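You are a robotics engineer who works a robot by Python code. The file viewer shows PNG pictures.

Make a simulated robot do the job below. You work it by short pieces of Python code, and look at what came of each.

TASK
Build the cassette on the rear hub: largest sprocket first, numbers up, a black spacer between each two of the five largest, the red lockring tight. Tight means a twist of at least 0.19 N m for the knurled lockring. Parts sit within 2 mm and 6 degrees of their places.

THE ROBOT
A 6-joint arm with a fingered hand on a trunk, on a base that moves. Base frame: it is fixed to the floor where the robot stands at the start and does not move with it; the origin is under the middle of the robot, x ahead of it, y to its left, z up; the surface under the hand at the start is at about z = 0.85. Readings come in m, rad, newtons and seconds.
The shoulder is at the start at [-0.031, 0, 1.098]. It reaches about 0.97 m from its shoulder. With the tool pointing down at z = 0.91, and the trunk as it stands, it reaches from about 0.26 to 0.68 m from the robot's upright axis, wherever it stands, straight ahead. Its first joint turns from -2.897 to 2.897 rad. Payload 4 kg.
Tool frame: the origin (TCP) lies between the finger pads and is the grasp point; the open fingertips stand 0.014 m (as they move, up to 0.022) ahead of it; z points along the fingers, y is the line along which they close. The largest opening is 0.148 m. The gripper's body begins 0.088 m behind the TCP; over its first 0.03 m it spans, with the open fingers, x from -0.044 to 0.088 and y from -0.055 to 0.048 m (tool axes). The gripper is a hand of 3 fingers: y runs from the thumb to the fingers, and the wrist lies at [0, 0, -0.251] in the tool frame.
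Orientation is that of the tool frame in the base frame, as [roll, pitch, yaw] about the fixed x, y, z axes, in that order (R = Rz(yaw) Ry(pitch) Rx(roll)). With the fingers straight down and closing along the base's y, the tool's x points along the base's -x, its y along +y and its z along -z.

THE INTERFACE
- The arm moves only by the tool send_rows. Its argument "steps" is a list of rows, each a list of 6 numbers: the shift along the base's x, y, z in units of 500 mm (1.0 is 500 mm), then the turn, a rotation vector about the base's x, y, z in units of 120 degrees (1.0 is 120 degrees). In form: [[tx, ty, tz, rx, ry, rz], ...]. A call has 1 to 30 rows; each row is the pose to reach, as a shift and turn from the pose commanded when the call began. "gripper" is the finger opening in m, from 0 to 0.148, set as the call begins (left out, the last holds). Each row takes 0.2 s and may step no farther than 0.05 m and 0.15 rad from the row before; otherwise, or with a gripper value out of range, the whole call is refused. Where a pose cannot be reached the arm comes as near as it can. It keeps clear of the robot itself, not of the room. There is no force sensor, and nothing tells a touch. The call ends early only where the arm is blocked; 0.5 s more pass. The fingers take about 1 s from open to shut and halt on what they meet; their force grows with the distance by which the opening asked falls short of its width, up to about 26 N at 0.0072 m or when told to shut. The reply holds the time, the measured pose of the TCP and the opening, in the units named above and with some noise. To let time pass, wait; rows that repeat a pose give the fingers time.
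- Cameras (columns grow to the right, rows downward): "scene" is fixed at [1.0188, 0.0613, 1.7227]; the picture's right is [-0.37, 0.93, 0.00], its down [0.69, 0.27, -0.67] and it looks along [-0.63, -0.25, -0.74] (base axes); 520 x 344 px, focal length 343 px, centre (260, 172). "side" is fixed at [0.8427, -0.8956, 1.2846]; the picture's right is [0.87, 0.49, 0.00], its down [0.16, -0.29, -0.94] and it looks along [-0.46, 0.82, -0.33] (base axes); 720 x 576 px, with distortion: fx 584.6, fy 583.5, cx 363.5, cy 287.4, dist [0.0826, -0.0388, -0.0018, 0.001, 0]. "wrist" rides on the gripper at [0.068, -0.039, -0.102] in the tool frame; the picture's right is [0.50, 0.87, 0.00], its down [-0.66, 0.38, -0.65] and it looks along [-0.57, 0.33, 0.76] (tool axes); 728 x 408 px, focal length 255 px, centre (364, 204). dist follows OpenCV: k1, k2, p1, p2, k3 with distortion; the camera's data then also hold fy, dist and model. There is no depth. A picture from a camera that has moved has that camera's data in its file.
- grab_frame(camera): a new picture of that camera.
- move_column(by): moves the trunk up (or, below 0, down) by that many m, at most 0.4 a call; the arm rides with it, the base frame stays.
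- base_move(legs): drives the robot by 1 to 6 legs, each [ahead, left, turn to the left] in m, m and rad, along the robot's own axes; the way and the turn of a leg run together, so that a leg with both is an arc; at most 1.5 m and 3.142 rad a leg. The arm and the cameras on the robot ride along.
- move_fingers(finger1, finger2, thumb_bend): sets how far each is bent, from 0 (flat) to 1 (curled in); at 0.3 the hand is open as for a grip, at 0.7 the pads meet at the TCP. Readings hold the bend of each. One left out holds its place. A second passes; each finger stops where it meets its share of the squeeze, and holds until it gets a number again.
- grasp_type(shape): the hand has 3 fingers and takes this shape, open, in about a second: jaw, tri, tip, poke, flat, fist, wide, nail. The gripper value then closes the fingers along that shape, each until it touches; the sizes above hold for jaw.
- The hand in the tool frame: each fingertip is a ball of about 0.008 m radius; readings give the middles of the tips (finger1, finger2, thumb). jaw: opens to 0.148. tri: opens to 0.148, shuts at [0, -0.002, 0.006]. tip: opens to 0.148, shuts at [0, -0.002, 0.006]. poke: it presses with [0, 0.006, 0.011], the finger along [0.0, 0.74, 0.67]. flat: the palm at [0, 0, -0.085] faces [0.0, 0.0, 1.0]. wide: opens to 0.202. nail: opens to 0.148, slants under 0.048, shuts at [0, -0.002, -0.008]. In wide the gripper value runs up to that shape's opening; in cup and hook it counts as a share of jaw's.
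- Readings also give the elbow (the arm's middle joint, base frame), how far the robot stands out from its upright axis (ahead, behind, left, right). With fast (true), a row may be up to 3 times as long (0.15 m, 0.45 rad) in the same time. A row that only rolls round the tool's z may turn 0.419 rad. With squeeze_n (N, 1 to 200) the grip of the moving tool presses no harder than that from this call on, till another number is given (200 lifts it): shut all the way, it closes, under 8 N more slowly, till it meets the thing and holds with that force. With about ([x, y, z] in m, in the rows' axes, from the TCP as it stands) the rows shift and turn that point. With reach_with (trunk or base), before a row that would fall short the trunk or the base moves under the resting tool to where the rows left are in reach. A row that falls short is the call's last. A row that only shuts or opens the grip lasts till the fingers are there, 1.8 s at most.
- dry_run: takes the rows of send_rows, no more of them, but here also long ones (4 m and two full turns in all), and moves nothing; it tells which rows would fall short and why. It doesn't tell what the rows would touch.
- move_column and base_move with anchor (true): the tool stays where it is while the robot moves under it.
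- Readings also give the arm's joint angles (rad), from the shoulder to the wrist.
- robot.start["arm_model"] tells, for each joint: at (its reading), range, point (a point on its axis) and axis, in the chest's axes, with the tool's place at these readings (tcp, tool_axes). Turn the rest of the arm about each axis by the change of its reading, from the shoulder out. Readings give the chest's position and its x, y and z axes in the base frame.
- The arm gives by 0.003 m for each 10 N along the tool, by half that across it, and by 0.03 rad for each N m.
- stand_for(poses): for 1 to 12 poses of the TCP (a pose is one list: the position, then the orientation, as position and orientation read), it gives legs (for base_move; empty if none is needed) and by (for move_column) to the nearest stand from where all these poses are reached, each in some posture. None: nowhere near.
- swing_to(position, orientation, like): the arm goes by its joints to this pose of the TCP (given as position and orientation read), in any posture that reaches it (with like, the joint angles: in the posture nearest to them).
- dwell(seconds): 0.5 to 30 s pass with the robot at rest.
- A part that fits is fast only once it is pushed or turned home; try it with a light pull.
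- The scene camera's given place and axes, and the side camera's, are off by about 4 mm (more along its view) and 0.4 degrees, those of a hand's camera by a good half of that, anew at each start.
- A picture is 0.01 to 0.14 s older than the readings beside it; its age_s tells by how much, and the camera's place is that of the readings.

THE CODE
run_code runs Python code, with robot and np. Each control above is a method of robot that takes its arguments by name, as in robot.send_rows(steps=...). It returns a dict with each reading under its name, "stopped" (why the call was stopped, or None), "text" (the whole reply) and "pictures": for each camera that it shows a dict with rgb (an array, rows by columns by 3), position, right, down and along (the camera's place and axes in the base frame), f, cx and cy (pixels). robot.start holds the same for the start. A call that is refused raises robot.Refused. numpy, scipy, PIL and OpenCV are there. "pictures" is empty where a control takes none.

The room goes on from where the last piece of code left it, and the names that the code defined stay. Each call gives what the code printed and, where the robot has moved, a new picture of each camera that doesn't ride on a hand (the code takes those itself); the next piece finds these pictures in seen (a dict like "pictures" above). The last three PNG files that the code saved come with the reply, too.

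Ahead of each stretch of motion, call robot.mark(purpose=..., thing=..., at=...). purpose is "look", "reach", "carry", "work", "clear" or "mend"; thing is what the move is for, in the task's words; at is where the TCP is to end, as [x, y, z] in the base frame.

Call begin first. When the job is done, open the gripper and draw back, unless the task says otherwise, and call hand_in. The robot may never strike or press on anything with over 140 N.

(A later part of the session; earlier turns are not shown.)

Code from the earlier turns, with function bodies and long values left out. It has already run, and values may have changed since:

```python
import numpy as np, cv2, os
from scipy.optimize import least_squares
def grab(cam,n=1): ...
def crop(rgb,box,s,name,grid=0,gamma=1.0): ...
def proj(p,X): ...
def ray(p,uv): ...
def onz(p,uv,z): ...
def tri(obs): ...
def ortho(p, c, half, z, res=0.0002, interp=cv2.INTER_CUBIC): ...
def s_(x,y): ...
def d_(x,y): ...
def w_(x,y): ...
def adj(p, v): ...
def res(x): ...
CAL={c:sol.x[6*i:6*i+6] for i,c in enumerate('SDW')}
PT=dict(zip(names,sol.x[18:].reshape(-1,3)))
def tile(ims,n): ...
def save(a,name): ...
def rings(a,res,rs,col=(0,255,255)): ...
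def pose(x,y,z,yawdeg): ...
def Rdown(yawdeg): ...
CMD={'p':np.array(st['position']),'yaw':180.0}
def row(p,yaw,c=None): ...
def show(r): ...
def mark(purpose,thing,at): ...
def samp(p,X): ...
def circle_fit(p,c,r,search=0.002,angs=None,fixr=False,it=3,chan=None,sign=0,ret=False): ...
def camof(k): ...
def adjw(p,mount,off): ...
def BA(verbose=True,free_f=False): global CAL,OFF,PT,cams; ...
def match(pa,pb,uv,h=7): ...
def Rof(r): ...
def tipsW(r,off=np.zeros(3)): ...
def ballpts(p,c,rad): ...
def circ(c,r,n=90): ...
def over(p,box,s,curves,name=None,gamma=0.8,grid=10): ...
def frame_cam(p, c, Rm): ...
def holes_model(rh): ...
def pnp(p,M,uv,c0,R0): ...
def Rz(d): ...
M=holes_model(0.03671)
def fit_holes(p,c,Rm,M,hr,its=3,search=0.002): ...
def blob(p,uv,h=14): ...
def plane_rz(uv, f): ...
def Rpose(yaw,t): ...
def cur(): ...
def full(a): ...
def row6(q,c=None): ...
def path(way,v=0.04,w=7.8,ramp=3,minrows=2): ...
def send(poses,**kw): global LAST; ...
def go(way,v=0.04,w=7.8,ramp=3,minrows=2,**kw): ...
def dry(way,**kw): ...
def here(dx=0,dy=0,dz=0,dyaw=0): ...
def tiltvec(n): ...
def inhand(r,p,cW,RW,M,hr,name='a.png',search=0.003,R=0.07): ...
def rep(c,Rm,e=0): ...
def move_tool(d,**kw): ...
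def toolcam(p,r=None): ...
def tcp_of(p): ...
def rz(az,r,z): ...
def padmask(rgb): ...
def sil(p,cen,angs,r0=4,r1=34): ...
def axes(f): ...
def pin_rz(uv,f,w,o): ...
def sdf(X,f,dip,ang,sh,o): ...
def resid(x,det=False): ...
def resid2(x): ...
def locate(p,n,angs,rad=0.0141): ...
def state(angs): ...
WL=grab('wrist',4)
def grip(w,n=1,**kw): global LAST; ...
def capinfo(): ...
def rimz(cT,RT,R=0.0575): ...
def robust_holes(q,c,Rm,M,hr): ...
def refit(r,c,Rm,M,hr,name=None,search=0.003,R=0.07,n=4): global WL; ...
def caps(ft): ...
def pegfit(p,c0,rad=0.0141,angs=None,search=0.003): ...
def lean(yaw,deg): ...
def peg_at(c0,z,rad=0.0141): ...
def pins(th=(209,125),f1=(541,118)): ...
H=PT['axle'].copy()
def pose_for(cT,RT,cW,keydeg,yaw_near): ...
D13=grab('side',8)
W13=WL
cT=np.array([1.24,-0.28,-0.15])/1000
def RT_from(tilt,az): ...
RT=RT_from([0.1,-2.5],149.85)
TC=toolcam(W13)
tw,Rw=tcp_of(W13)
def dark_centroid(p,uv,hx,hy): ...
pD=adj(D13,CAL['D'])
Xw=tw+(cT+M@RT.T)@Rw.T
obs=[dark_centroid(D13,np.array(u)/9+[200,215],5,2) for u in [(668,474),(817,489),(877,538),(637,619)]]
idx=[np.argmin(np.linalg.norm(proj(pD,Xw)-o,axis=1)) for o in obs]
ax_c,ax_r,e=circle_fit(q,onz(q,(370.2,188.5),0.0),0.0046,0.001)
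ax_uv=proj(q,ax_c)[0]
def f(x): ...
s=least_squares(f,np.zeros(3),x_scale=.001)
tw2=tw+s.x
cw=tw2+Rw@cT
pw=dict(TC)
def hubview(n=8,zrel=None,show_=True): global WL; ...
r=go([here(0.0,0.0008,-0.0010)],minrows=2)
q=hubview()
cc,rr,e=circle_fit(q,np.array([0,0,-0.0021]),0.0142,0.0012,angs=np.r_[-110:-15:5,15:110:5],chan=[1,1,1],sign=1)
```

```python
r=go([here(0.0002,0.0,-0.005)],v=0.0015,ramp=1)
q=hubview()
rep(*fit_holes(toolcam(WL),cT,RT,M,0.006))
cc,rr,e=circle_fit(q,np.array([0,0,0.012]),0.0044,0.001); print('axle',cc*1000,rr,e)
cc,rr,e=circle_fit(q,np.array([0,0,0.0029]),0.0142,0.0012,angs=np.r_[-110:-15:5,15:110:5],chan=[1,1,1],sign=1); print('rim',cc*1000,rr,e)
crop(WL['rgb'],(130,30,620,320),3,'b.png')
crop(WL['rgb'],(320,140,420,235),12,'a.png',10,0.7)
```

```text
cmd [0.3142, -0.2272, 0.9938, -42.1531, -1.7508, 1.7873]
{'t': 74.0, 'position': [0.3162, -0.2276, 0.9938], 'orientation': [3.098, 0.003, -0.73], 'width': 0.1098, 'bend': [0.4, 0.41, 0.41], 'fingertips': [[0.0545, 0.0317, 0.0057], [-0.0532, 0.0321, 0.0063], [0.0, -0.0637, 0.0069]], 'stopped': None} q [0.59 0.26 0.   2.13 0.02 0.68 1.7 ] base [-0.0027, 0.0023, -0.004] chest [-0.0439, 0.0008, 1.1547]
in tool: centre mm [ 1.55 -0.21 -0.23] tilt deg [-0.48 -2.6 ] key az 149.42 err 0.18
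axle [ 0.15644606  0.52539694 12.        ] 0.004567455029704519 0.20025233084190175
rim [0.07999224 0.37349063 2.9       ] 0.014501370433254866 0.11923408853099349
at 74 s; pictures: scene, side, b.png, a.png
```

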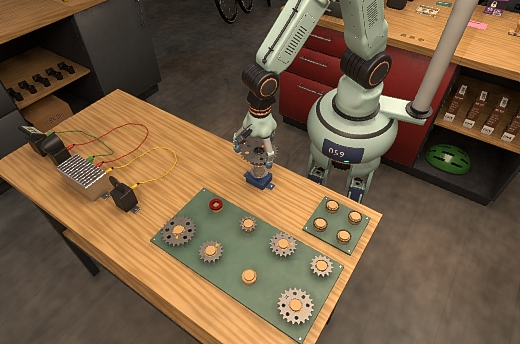

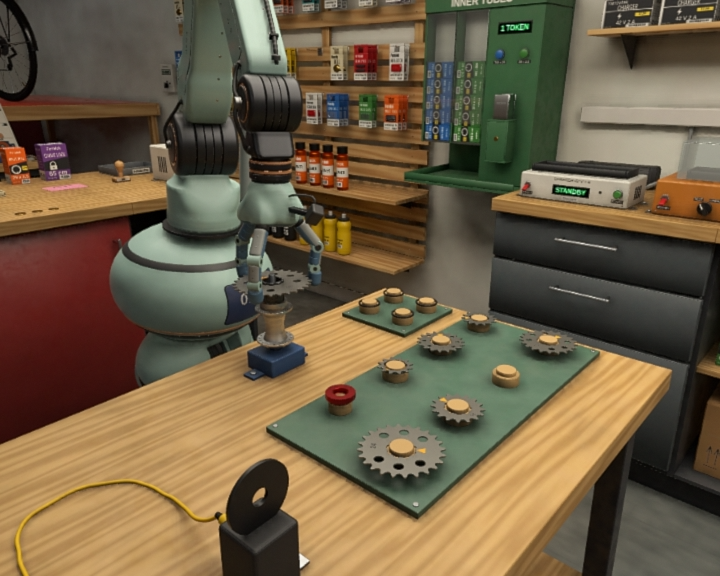

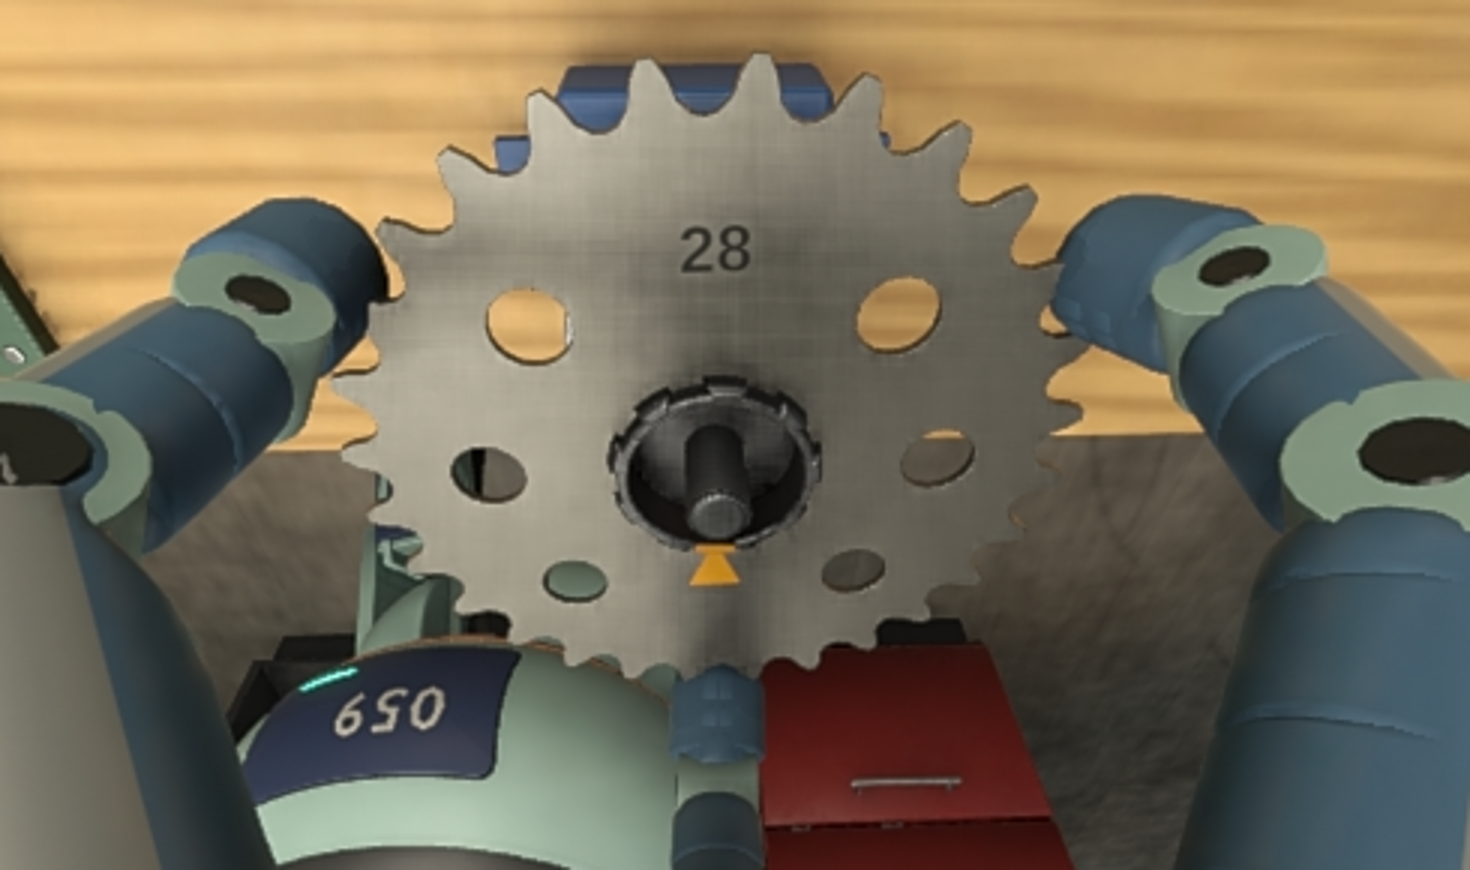

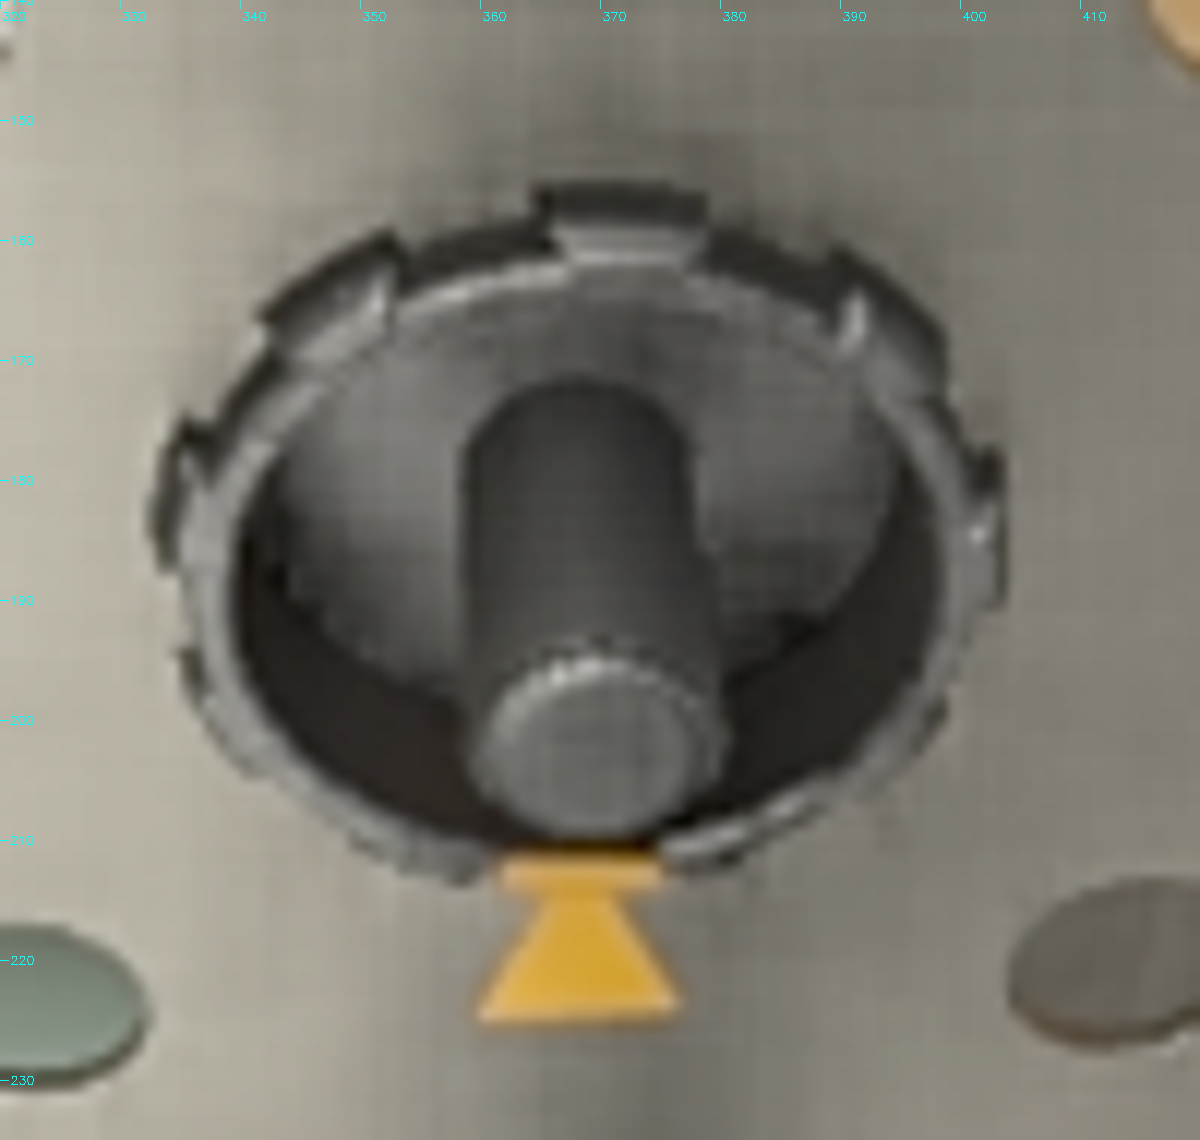

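```python
r=go([here(0,-0.0003,-0.024)],v=0.004,ramp=2)
q=hubview(4)
rep(*fit_holes(toolcam(WL),cT,RT,M,0.006))
crop(WL['rgb'],(130,30,620,320),3,'b.png')
Dx=grab('side',6); crop(Dx['rgb'],(200,235,350,360),9,'c.png',10,0.7)
```

```text
cmd [0.3142, -0.2275, 0.9698, -42.1531, -1.7508, 1.7873]
{'t': 76.0, 'position': [0.3165, -0.2275, 0.9692], 'orientation': [3.098, 0.003, -0.73], 'width': 0.1095, 'bend': [0.4, 0.41, 0.41], 'fingertips': [[0.0536, 0.0321, 0.0063], [-0.0532, 0.0321, 0.0063], [0.0001, -0.0628, 0.0058]], 'stopped': None} q [0.59 0.31 0.   2.15 0.02 0.61 1.7 ] base [-0.0027, 0.0023, -0.004] chest [-0.0439, 0.0009, 1.1547]
in tool: centre mm [ 1.49 -0.18 -0.36] tilt deg [-0.37 -2.4 ] key az 149.47 err 0.37
at 76 s; pictures: scene, side, b.png, c.png
```

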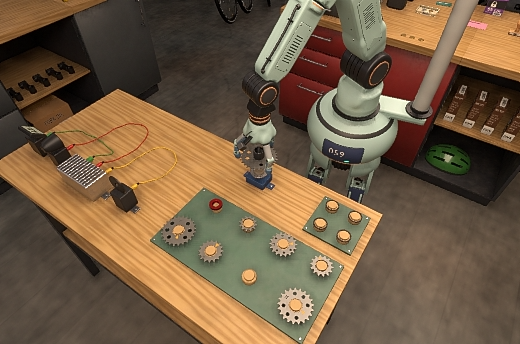

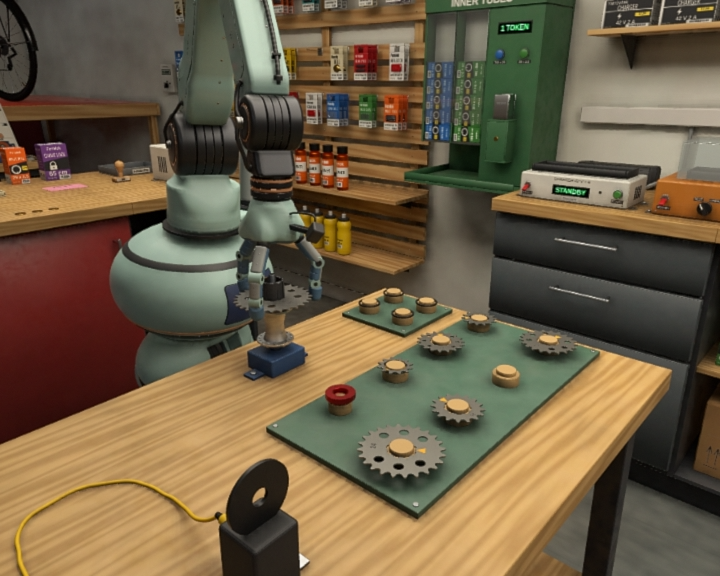

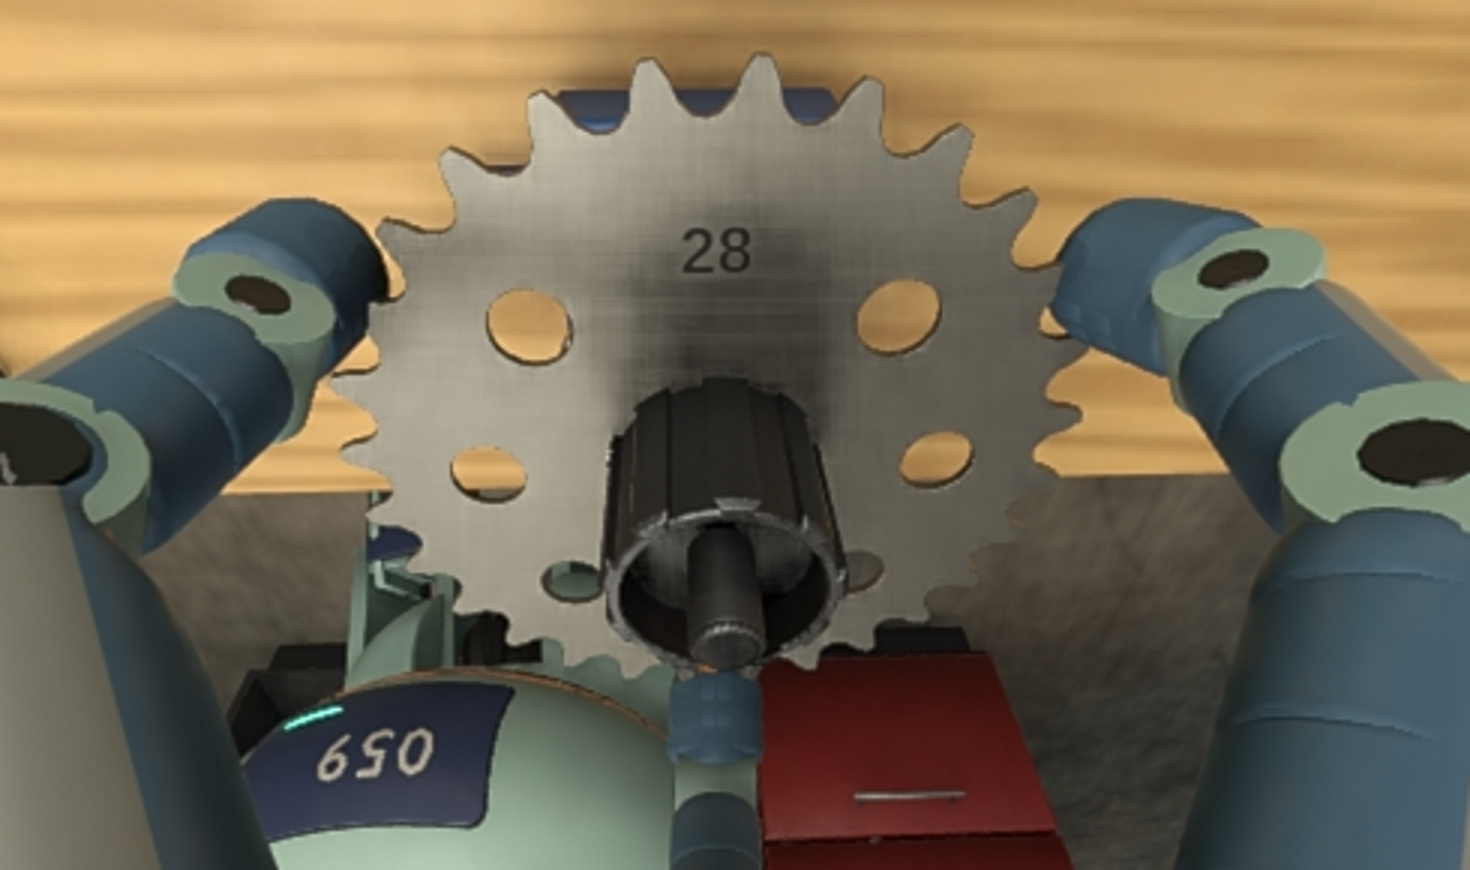

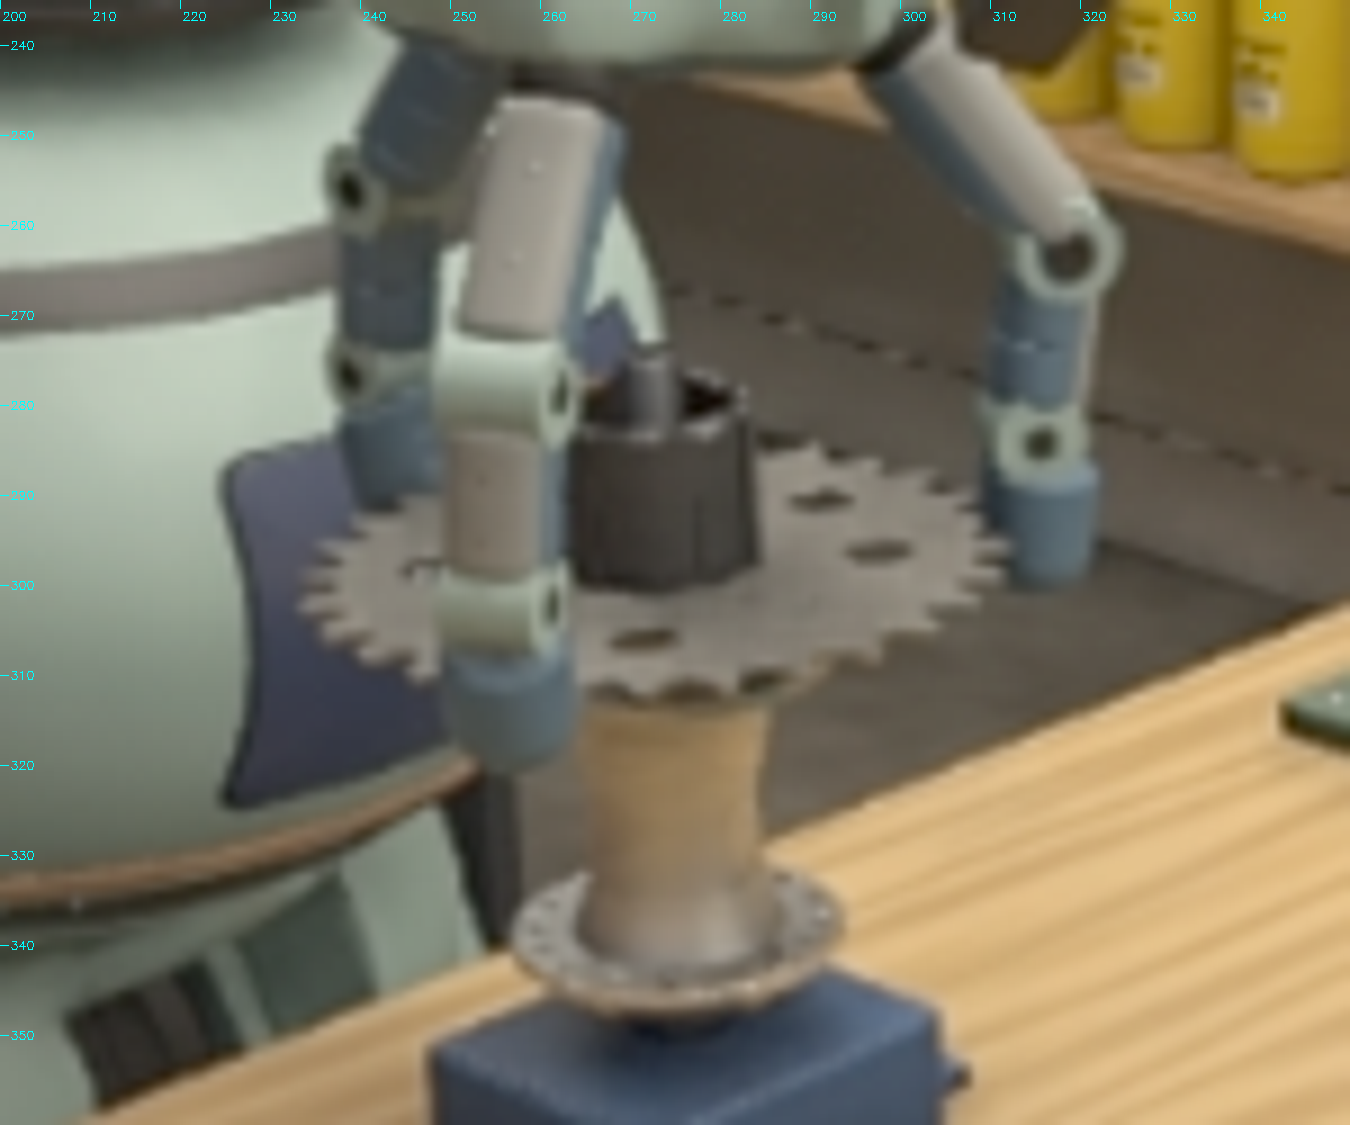

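```python
import inspect
print(PT)
S=grab('scene',4); D=grab('side',4); WL=grab('wrist',4)
save(WL['rgb'],'w.png'); save(D['rgb'],'d.png'); save(S['rgb'],'s.png')
```

```text
{'b1': array([ 0.42693663, -0.37698251,  0.86161991]), 'b2': array([ 0.64365737, -0.42268879,  0.86157259]), 'b3': array([0.74485731, 0.0494116 , 0.86163488]), 'b4': array([0.5279435 , 0.09465908, 0.86151107]), 'c1': array([0.31382514, 0.00154227, 0.86150861]), 'c2': array([ 0.44275901, -0.0261496 ,  0.8615096 ]), 'c3': array([0.47160148, 0.10711637, 0.8616362 ]), 'c4': array([0.34199165, 0.13511835, 0.86168587]), 'h1': array([ 0.30732042, -0.27375328,  0.8584026 ]), 'h2': array([ 0.3270068 , -0.18148648,  0.85839962]), 'axle': array([ 0.31692618, -0.22786388,  1.00464715]), 'p28': array([ 0.65161868, -0.12086465,  0.88204325]), 'p24': array([ 0.59905748, -0.36453248,  0.88212458]), 'p21': array([0.68068024, 0.0157153 , 0.88220702]), 'p18': array([ 0.52958473, -0.06983332,  0.8817784 ]), 'p16': array([ 0.62411336, -0.24813925,  0.8820245 ]), 'p14': array([0.55508171, 0.04818359, 0.8821063 ]), 'p12': array([ 0.50472253, -0.18690792,  0.88200321]), 'lock': array([ 0.48011759, -0.30423482,  0.88867744]), 'sA': array([0.34650105, 0.0254676 , 0.8810247 ]), 'sB': array([0.42430814, 0.00832819, 0.88114491]), 'sC': array([0.43907502, 0.08188902, 0.88101786]), 'sD': array([0.36159663, 0.09818249, 0.88103759]), 'p28h1': array([ 0.68634435, -0.10940038,  0.8786191 ]), 'p28h2': array([ 0.66812723, -0.08802034,  0.8786501 ]), 'p28h3': array([ 0.64028396, -0.08587476,  0.87828186]), 'p28h5': array([ 0.61648192, -0.13208967,  0.87852715]), 'p28h6': array([ 0.63472303, -0.15342712,  0.87853454]), 'p28h7': array([ 0.66279229, -0.15569211,  0.87847136]), 'p24h1': array([ 0.61330374, -0.33516078,  0.8785354 ]), 'p24h2':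 array([ 0.58814751, -0.33424605,  0.87857217]), 'p24h3': array([ 0.5695909 , -0.3511369 ,  0.87848977]), 'p24h5': array([ 0.58551078, -0.39491045,  0.8785416 ]), 'p24h7': array([ 0.6290002 , -0.37884373,  0.87852307]), 'p18h1': array([ 0.50481453, -0.05935046,  0.87856828]), 'p18h2': array([ 0.50513578, -0.0798095 ,  0.87859874]), 'p18h3': array([ 0.52011162, -0.09387097,  0.87860457]), 'p18h5': array([ 0.55495787, -0.07832431,  0.8786218 ]), 'p18h6': array([ 0.55491743, -0.05782868,  0.87854953]), 'p18h7': array([ 0.53983927, -0.04341497,  0.87856375])}
at 76 s; pictures: w.png, d.png, s.png
```

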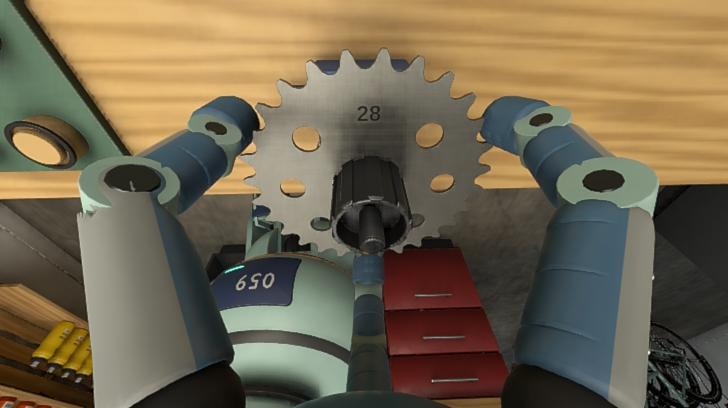

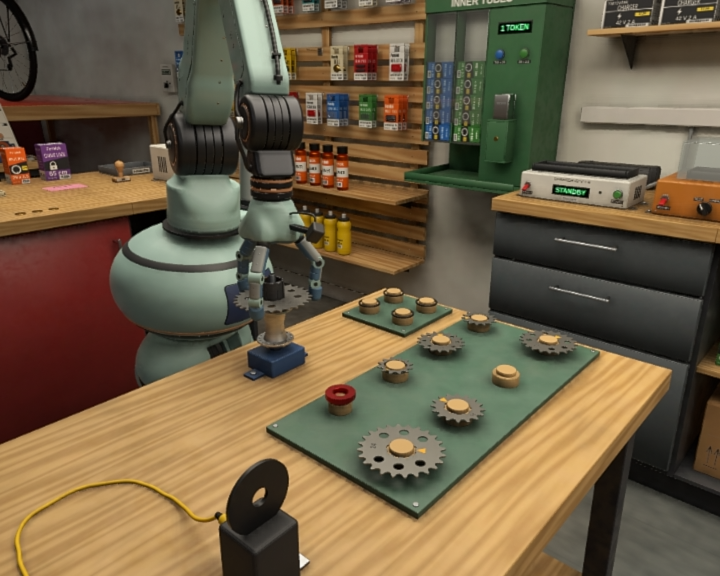

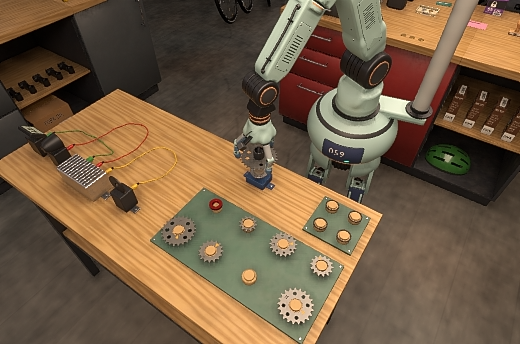

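```python
go([here(dz=-0.0020)],v=0.002)
mark('clear','28T sprocket',[0.3142,-0.2275,1.04])
grip(0.122)
D=grab('side',6); WL=grab('wrist',4)
a=crop(D['rgb'],(225,250,335,385),7,'d.png',10,0.8); save(WL['rgb'],'w.png')
c2,R2=refit(None,cT,RT,M,0.006)
p,Rm=tcp_of(WL); print(p+Rm@c2)
```

```text
cmd [0.3142, -0.2275, 0.9678, -42.1531, -1.7508, 1.7873]
{'t': 76.7, 'position': [0.3166, -0.2275, 0.9685], 'orientation': [3.098, 0.003, -0.73], 'width': 0.1095, 'bend': [0.4, 0.41, 0.41], 'fingertips': [[0.0536, 0.0321, 0.0063], [-0.0532, 0.0321, 0.0063], [0.0001, -0.0628, 0.0058]], 'stopped': None} q [0.59 0.31 0.   2.15 0.02 0.61 1.7 ] base [-0.0027, 0.0023, -0.004] chest [-0.0439, 0.0008, 1.1547]
{'t': 78.0, 'position': [0.3167, -0.2275, 0.9685], 'orientation': [3.098, 0.001, -0.73], 'width': 0.1237, 'bend': [0.37, 0.37, 0.37], 'fingertips': [[0.06, 0.0348, 0.0056], [-0.0598, 0.0352, 0.0063], [-0.0001, -0.0698, 0.0066]], 'stopped': None} q [0.59 0.31 0.   2.15 0.02 0.61 1.7 ] base [-0.0027, 0.0023, -0.004] chest [-0.044, 0.0009, 1.1547]
in tool: centre mm [ 1.32 -0.13  0.82] tilt deg [-0.64 -2.16] key az 149.74 err 0.3
[ 0.31819646 -0.22962321  0.96604243]
at 78 s; pictures: scene, side, d.png, w.png
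```

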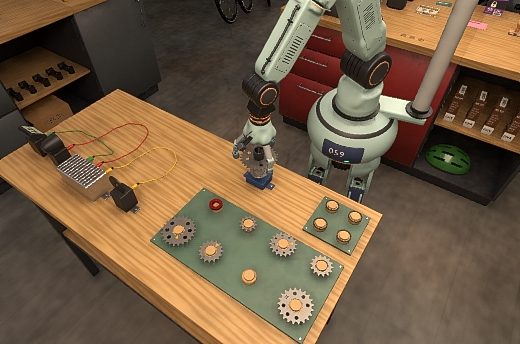

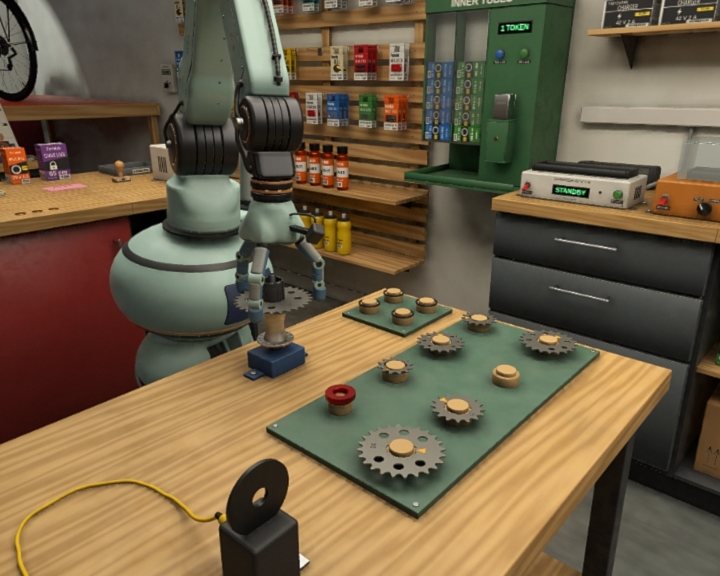

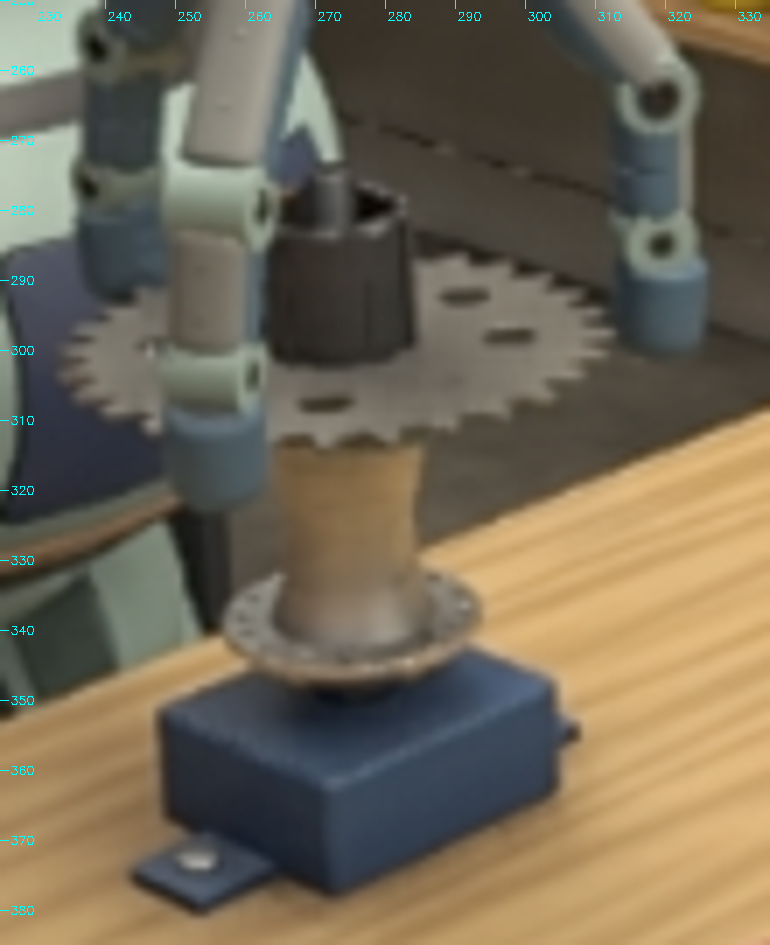

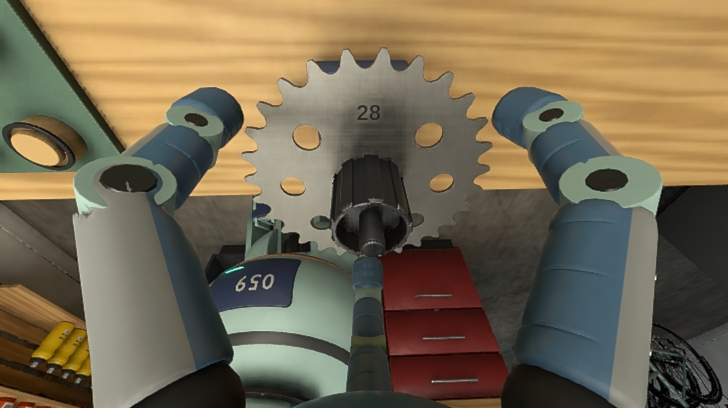

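```python
def tips_at(q,wd):
    r=wd/2+0.008; T=np.array([[r*0.866,r*.5,0.006],[-r*.866,r*.5,0.006],[0,-r,0.006]])
    return q[:3]+Rpose(q[3],q[4:]).apply(T)
def hubclear(P,wd):
    m=9
    for a,b in zip(P[:-1],P[1:]):
        for u in np.linspace(0,1,6):
            for t in tips_at(a+(b-a)*u,wd):
                rr=np.linalg.norm(t[:2]-H[:2])
                for R_,z_ in [(0.005,1.0046),(0.0175,0.9955)]:
                    m=min(m,np.hypot(max(rr-R_,0),max(t[2]-z_,0))-0.008)
    return round(m*1000,1)
go([(0.3145,-0.2225,1.04,-42.15,0,0)],v=0.035,ramp=2)
sA=PT['sA']
mark('reach','black spacer',[sA[0],sA[1],0.881])
way=[(0.322,-0.17,1.045,-42.15,0,0),(sA[0]-0.0015,sA[1],0.99,-42.15,0,0),(sA[0]-0.0015,sA[1],0.903,-42.15,0,0)]
P=dry(way); print(hubclear(np.r_[[cur()],P],0.052),hubclear(np.r_[[cur()],P],0.12))
go(way,gripper=0.052)
WL=grab('wrist',6); save(WL['rgb'],'w.png')
D=grab('side',6); crop(D['rgb'],(320,220,450,340),7,'d.png',10,0.8)
```

```text
cmd [0.3145, -0.2225, 1.04, -42.15, 0.0, 0.0]
{'t': 79.3, 'position': [0.3165, -0.2237, 1.0402], 'orientation': [-3.139, 0.002, -0.735], 'width': 0.1238, 'bend': [0.37, 0.37, 0.37], 'fingertips': [[0.06, 0.0348, 0.0056], [-0.0601, 0.0346, 0.0064], [-0.0001, -0.0698, 0.0066]], 'stopped': None} q [0.62 0.16 0.   2.11 0.09 0.8  1.63] base [-0.0027, 0.0023, -0.004] chest [-0.0439, 0.0007, 1.1547]
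11 rows every row is in reach
23.8 27.7
cmd [0.345, 0.0255, 0.903, -42.15, 0.0, 0.0]
{'t': 81.9, 'position': [0.3463, 0.0254, 0.903], 'orientation': [-3.141, 0.002, -0.735], 'width': 0.0522, 'bend': [0.56, 0.56, 0.56], 'fingertips': [[0.0293, 0.0166, 0.0051], [-0.0294, 0.0164, 0.0059], [0.0004, -0.0351, 0.006]], 'stopped': None} q [-0.07  0.39  0.    2.31 -0.01  0.35  2.39] base [-0.0027, 0.0023, -0.004] chest [-0.0439, 0.0009, 1.1547]
at 82 s; pictures: scene, side, w.png, d.png
```

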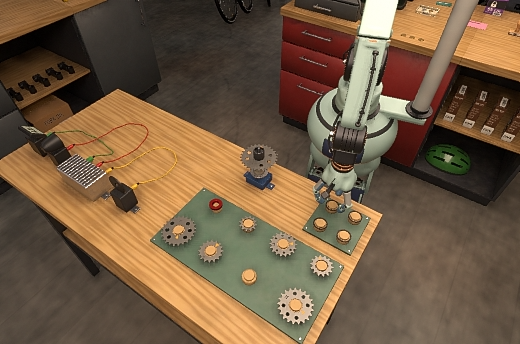

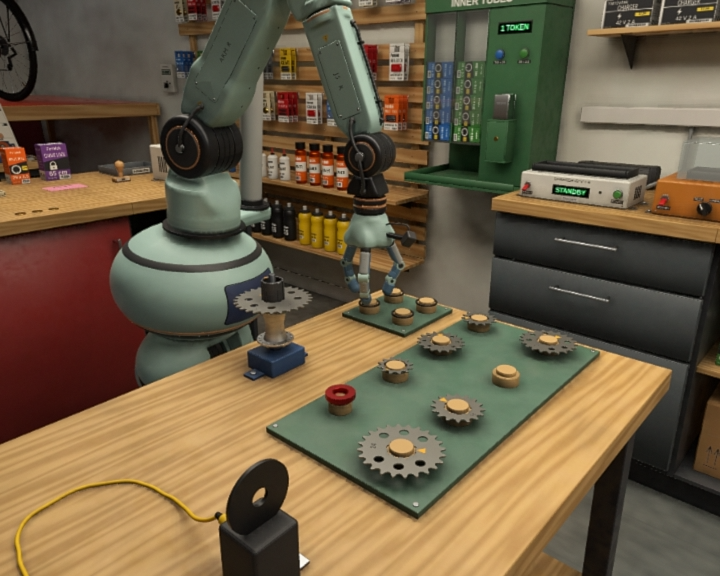

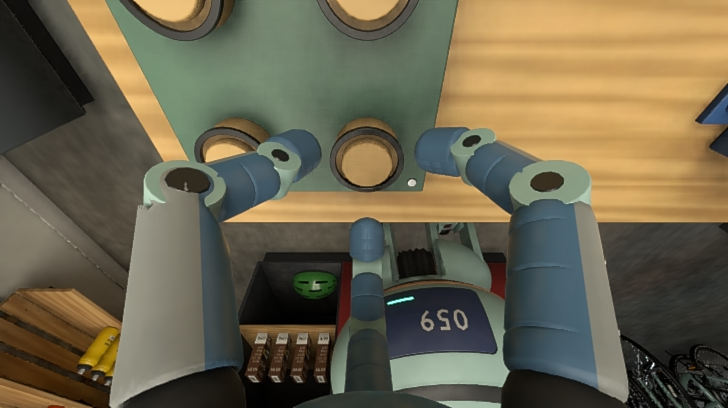

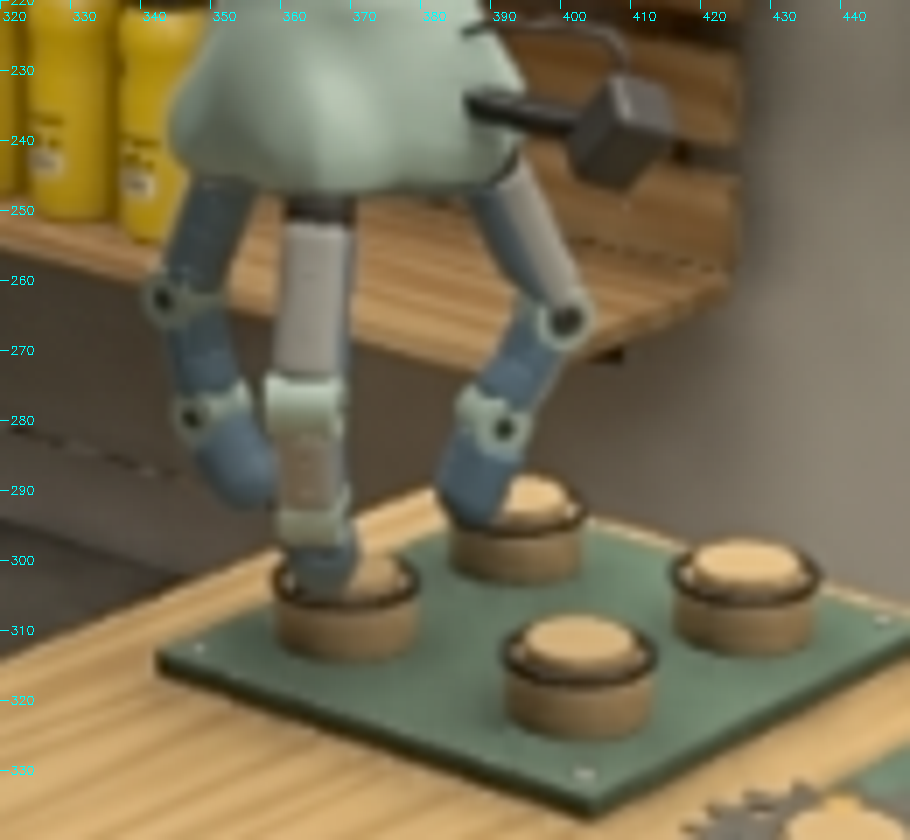

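```python
WL=grab('wrist',12)
a=crop(WL['rgb'],(315,105,420,205),9,'w.png',10,0.7)
b=crop(WL['rgb'],(100,0,440,50),4,'w2.png',10,0.7)
W0=WL
q=toolcam(WL)
p,Rm=tcp_of(WL); print(p)
```

```text
[0.34701883 0.02614639 0.9027707 ]
at 82 s; pictures: w.png, w2.png
```

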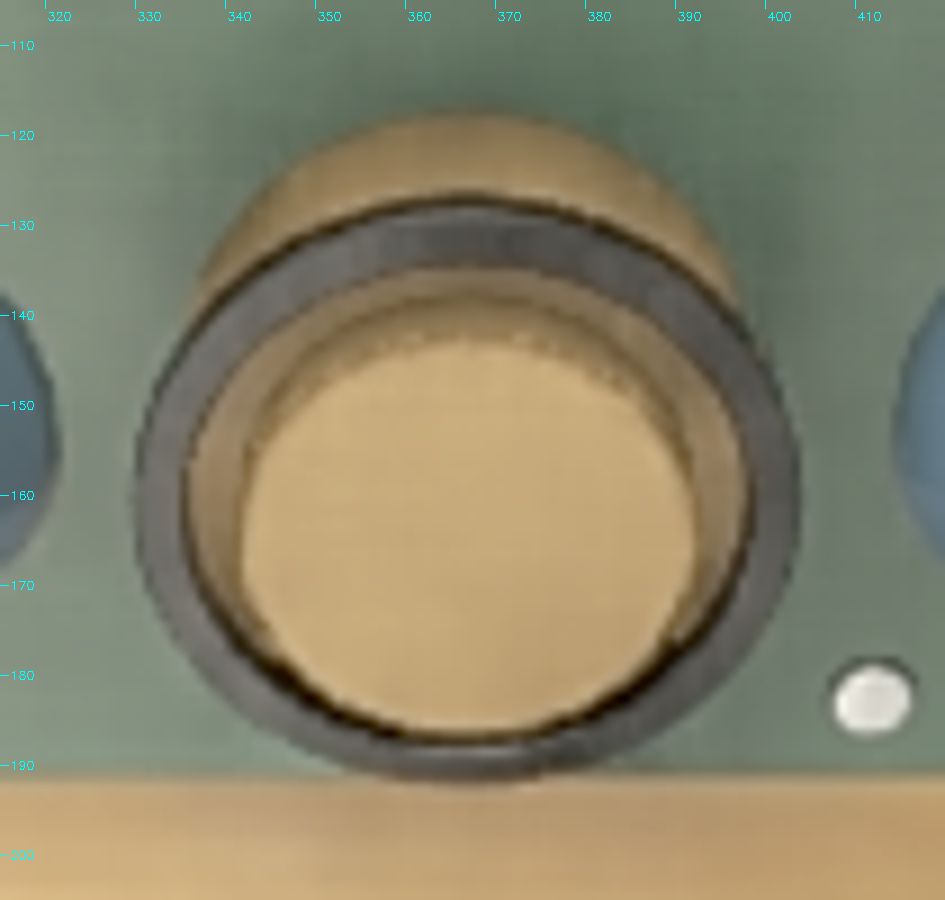

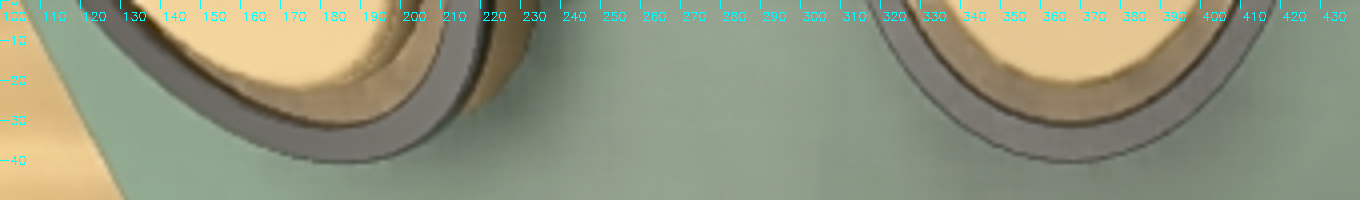

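```python
q=toolcam(W0)
zp=0.021
cp,rp,e=circle_fit(q,[0.0003,0.0005,zp],0.0139,0.003,chan=[1,1,0],sign=-1); print('peg',np.round(cp*1000,2),rp*1000,e)
# camera azimuth in tool: -30 deg. near side angles -30+-; 
for z in [0.022,0.023,0.024,0.025,0.026]:
    ci,ri,e1=circle_fit(q,[cp[0],cp[1],z],0.0178,0.0015,angs=np.arange(-100,41,5),chan=[1,0,-1],sign=-1)
    co,ro,e2=circle_fit(q,[cp[0],cp[1],z],0.021,0.0015,angs=np.arange(50,251,5),chan=[0,1,0],sign=1)
    print(z,'inner',np.round(ci[:2]*1000,2),round(ri*1000,2),round(e1,2),'outer',np.round(co[:2]*1000,2),round(ro*1000,2),round(e2,2))
# radial profiles along the camera azimuth
def prof(q,c,z,az,rs):
    a=np.radians(az+np.array([-6,-3,0,3,6])); X=np.r_[c[:2],z]+np.stack([np.cos(a)[:,None]*rs,np.sin(a)[:,None]*rs,0*a[:,None]*rs],-1)
    return samp(q,X).mean(0)
rs=np.arange(0.011,0.025,0.0004)
for az in [-30,60,150,240]:
    v=prof(q,cp,0.024,az,rs); print(az,' '.join('%.1f:%d'%(r*1000,x[0]) for r,x in zip(rs,v)))
print(q['position'])
```

```text
peg [-0.79  0.64 21.  ] 14.085142480233271 0.12064596520915995
0.022 inner [0.21 0.06] 17.5 0.02 outer [ 0.39 -0.02] 20.81 0.08
0.023 inner [-0.32  0.38] 17.64 0.03 outer [-0.13  0.3 ] 20.98 0.07
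0.024 inner [-0.86  0.7 ] 17.78 0.02 outer [-0.67  0.63] 21.15 0.08
0.025 inner [-1.39  1.03] 17.93 0.02 outer [-1.2   0.95] 21.32 0.08
0.026 inner [-1.93  1.35] 18.07 0.02 outer [-1.73  1.27] 21.49 0.08
-30 11.0:179 11.4:178 11.8:176 12.2:167 12.6:152 13.0:132 13.4:120 13.8:114 14.2:107 14.6:99 15.0:90 15.4:81 15.8:82 16.2:86 16.6:89 17.0:88 17.4:74 17.8:56 18.2:51 18.6:50 19.0:48 19.4:48 19.8:49 20.2:56 20.6:63 21.0:60 21.4:43 21.8:60 22.2:98 22.6:125 23.0:125 23.4:122 23.8:117 24.2:113 24.6:110
60 11.0:172 11.4:172 11.8:172 12.2:172 12.6:172 13.0:171 13.4:167 13.8:158 14.2:141 14.6:111 15.0:107 15.4:105 15.8:104 16.2:105 16.6:105 17.0:95 17.4:66 17.8:45 18.2:48 18.6:58 19.0:59 19.4:58 19.8:57 20.2:55 20.6:49 21.0:56 21.4:74 21.8:78 22.2:77 22.6:75 23.0:74 23.4:75 23.8:75 24.2:76 24.6:77
150 11.0:172 11.4:171 11.8:171 12.2:170 12.6:170 13.0:170 13.4:169 13.8:170 14.2:170 14.6:171 15.0:172 15.4:172 15.8:155 16.2:109 16.6:74 17.0:50 17.4:54 17.8:80 18.2:80 18.6:64 19.0:55 19.4:51 19.8:55 20.2:63 20.6:88 21.0:117 21.4:137 21.8:152 22.2:155 22.6:155 23.0:156 23.4:158 23.8:159 24.2:160 24.6:161
240 11.0:177 11.4:177 11.8:177 12.2:178 12.6:180 13.0:179 13.4:173 13.8:157 14.2:127 14.6:106 15.0:108 15.4:108 15.8:108 16.2:108 16.6:108 17.0:95 17.4:70 17.8:52 18.2:70 18.6:82 19.0:80 19.4:79 19.8:78 20.2:76 20.6:70 21.0:77 21.4:92 21.8:97 22.2:97 22.6:96 23.0:96 23.4:95 23.8:95 24.2:95 24.6:96
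[ 0.06573471 -0.03953165 -0.10043549]
at 82 s; pictures: none, as the robot has not moved
```

```python
RI,RO=0.01778,0.0211
def ring_pts(q,c,z=None):
    c=np.array(c,float)
    ci,ri,e1=circle_fit(q,c,RI,0.0012,angs=np.arange(-100,41,5),chan=[1,0,-1],sign=-1)
    return ci,ri,e1
d=Rpose(CMD['yaw'],CMD['t']).apply([-0.0013,0.00095,0.023])
go([here(*d)],v=0.012,ramp=2)
WL=grab('wrist',10); q=toolcam(WL)
for z in [0.0,0.001,0.002]:
    cp,rp,e=circle_fit(q,[0.0005,-0.0003,z-0.003],0.0141,0.002,chan=[1,1,0],sign=-1)
    ci,ri,e1=circle_fit(q,[cp[0],cp[1],z],0.0178,0.0015,angs=np.arange(-100,41,5),chan=[1,0,-1],sign=-1)
    co,ro,e2=circle_fit(q,[cp[0],cp[1],z],0.021,0.0015,angs=np.arange(50,251,5),chan=[0,1,0],sign=1)
    print(z,'peg',np.round(cp[:2]*1000,2),round(rp*1000,2),'inner',np.round(ci[:2]*1000,2),round(ri*1000,2),round(e1,2),'outer',np.round(co[:2]*1000,2),round(ro*1000,2),round(e2,2))
crop(WL['rgb'],(270,100,470,270),5,'w.png',10,0.7); print(tcp_of(WL)[0])
```

```text
cmd [0.3434, 0.0256, 0.88, -42.15, 0.0, 0.0]
{'t': 82.8, 'position': [0.3446, 0.0256, 0.8805], 'orientation': [-3.141, 0.002, -0.735], 'width': 0.0522, 'bend': [0.56, 0.56, 0.56], 'fingertips': [[0.0293, 0.0166, 0.0051], [-0.0294, 0.0164, 0.0059], [0.0004, -0.0351, 0.006]], 'stopped': None} q [-0.07  0.45  0.    2.31 -0.02  0.28  2.39] base [-0.0027, 0.0023, -0.004] chest [-0.0439, 0.0009, 1.1547]
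0.0 peg [ 0.34 -1.1 ] 14.04 inner [ 0.2 -1. ] 17.68 0.02 outer [ 0.39 -1.13] 21.02 0.12
0.001 peg [-0.33 -0.7 ] 14.19 inner [-0.45 -0.61] 17.85 0.02 outer [-0.26 -0.75] 21.23 0.12
0.002 peg [-1.   -0.31] 14.33 inner [-1.11 -0.23] 18.03 0.02 outer [-0.91 -0.37] 21.44 0.12
[0.34535936 0.02562408 0.87956136]
at 83 s; pictures: scene, side, w.png
```

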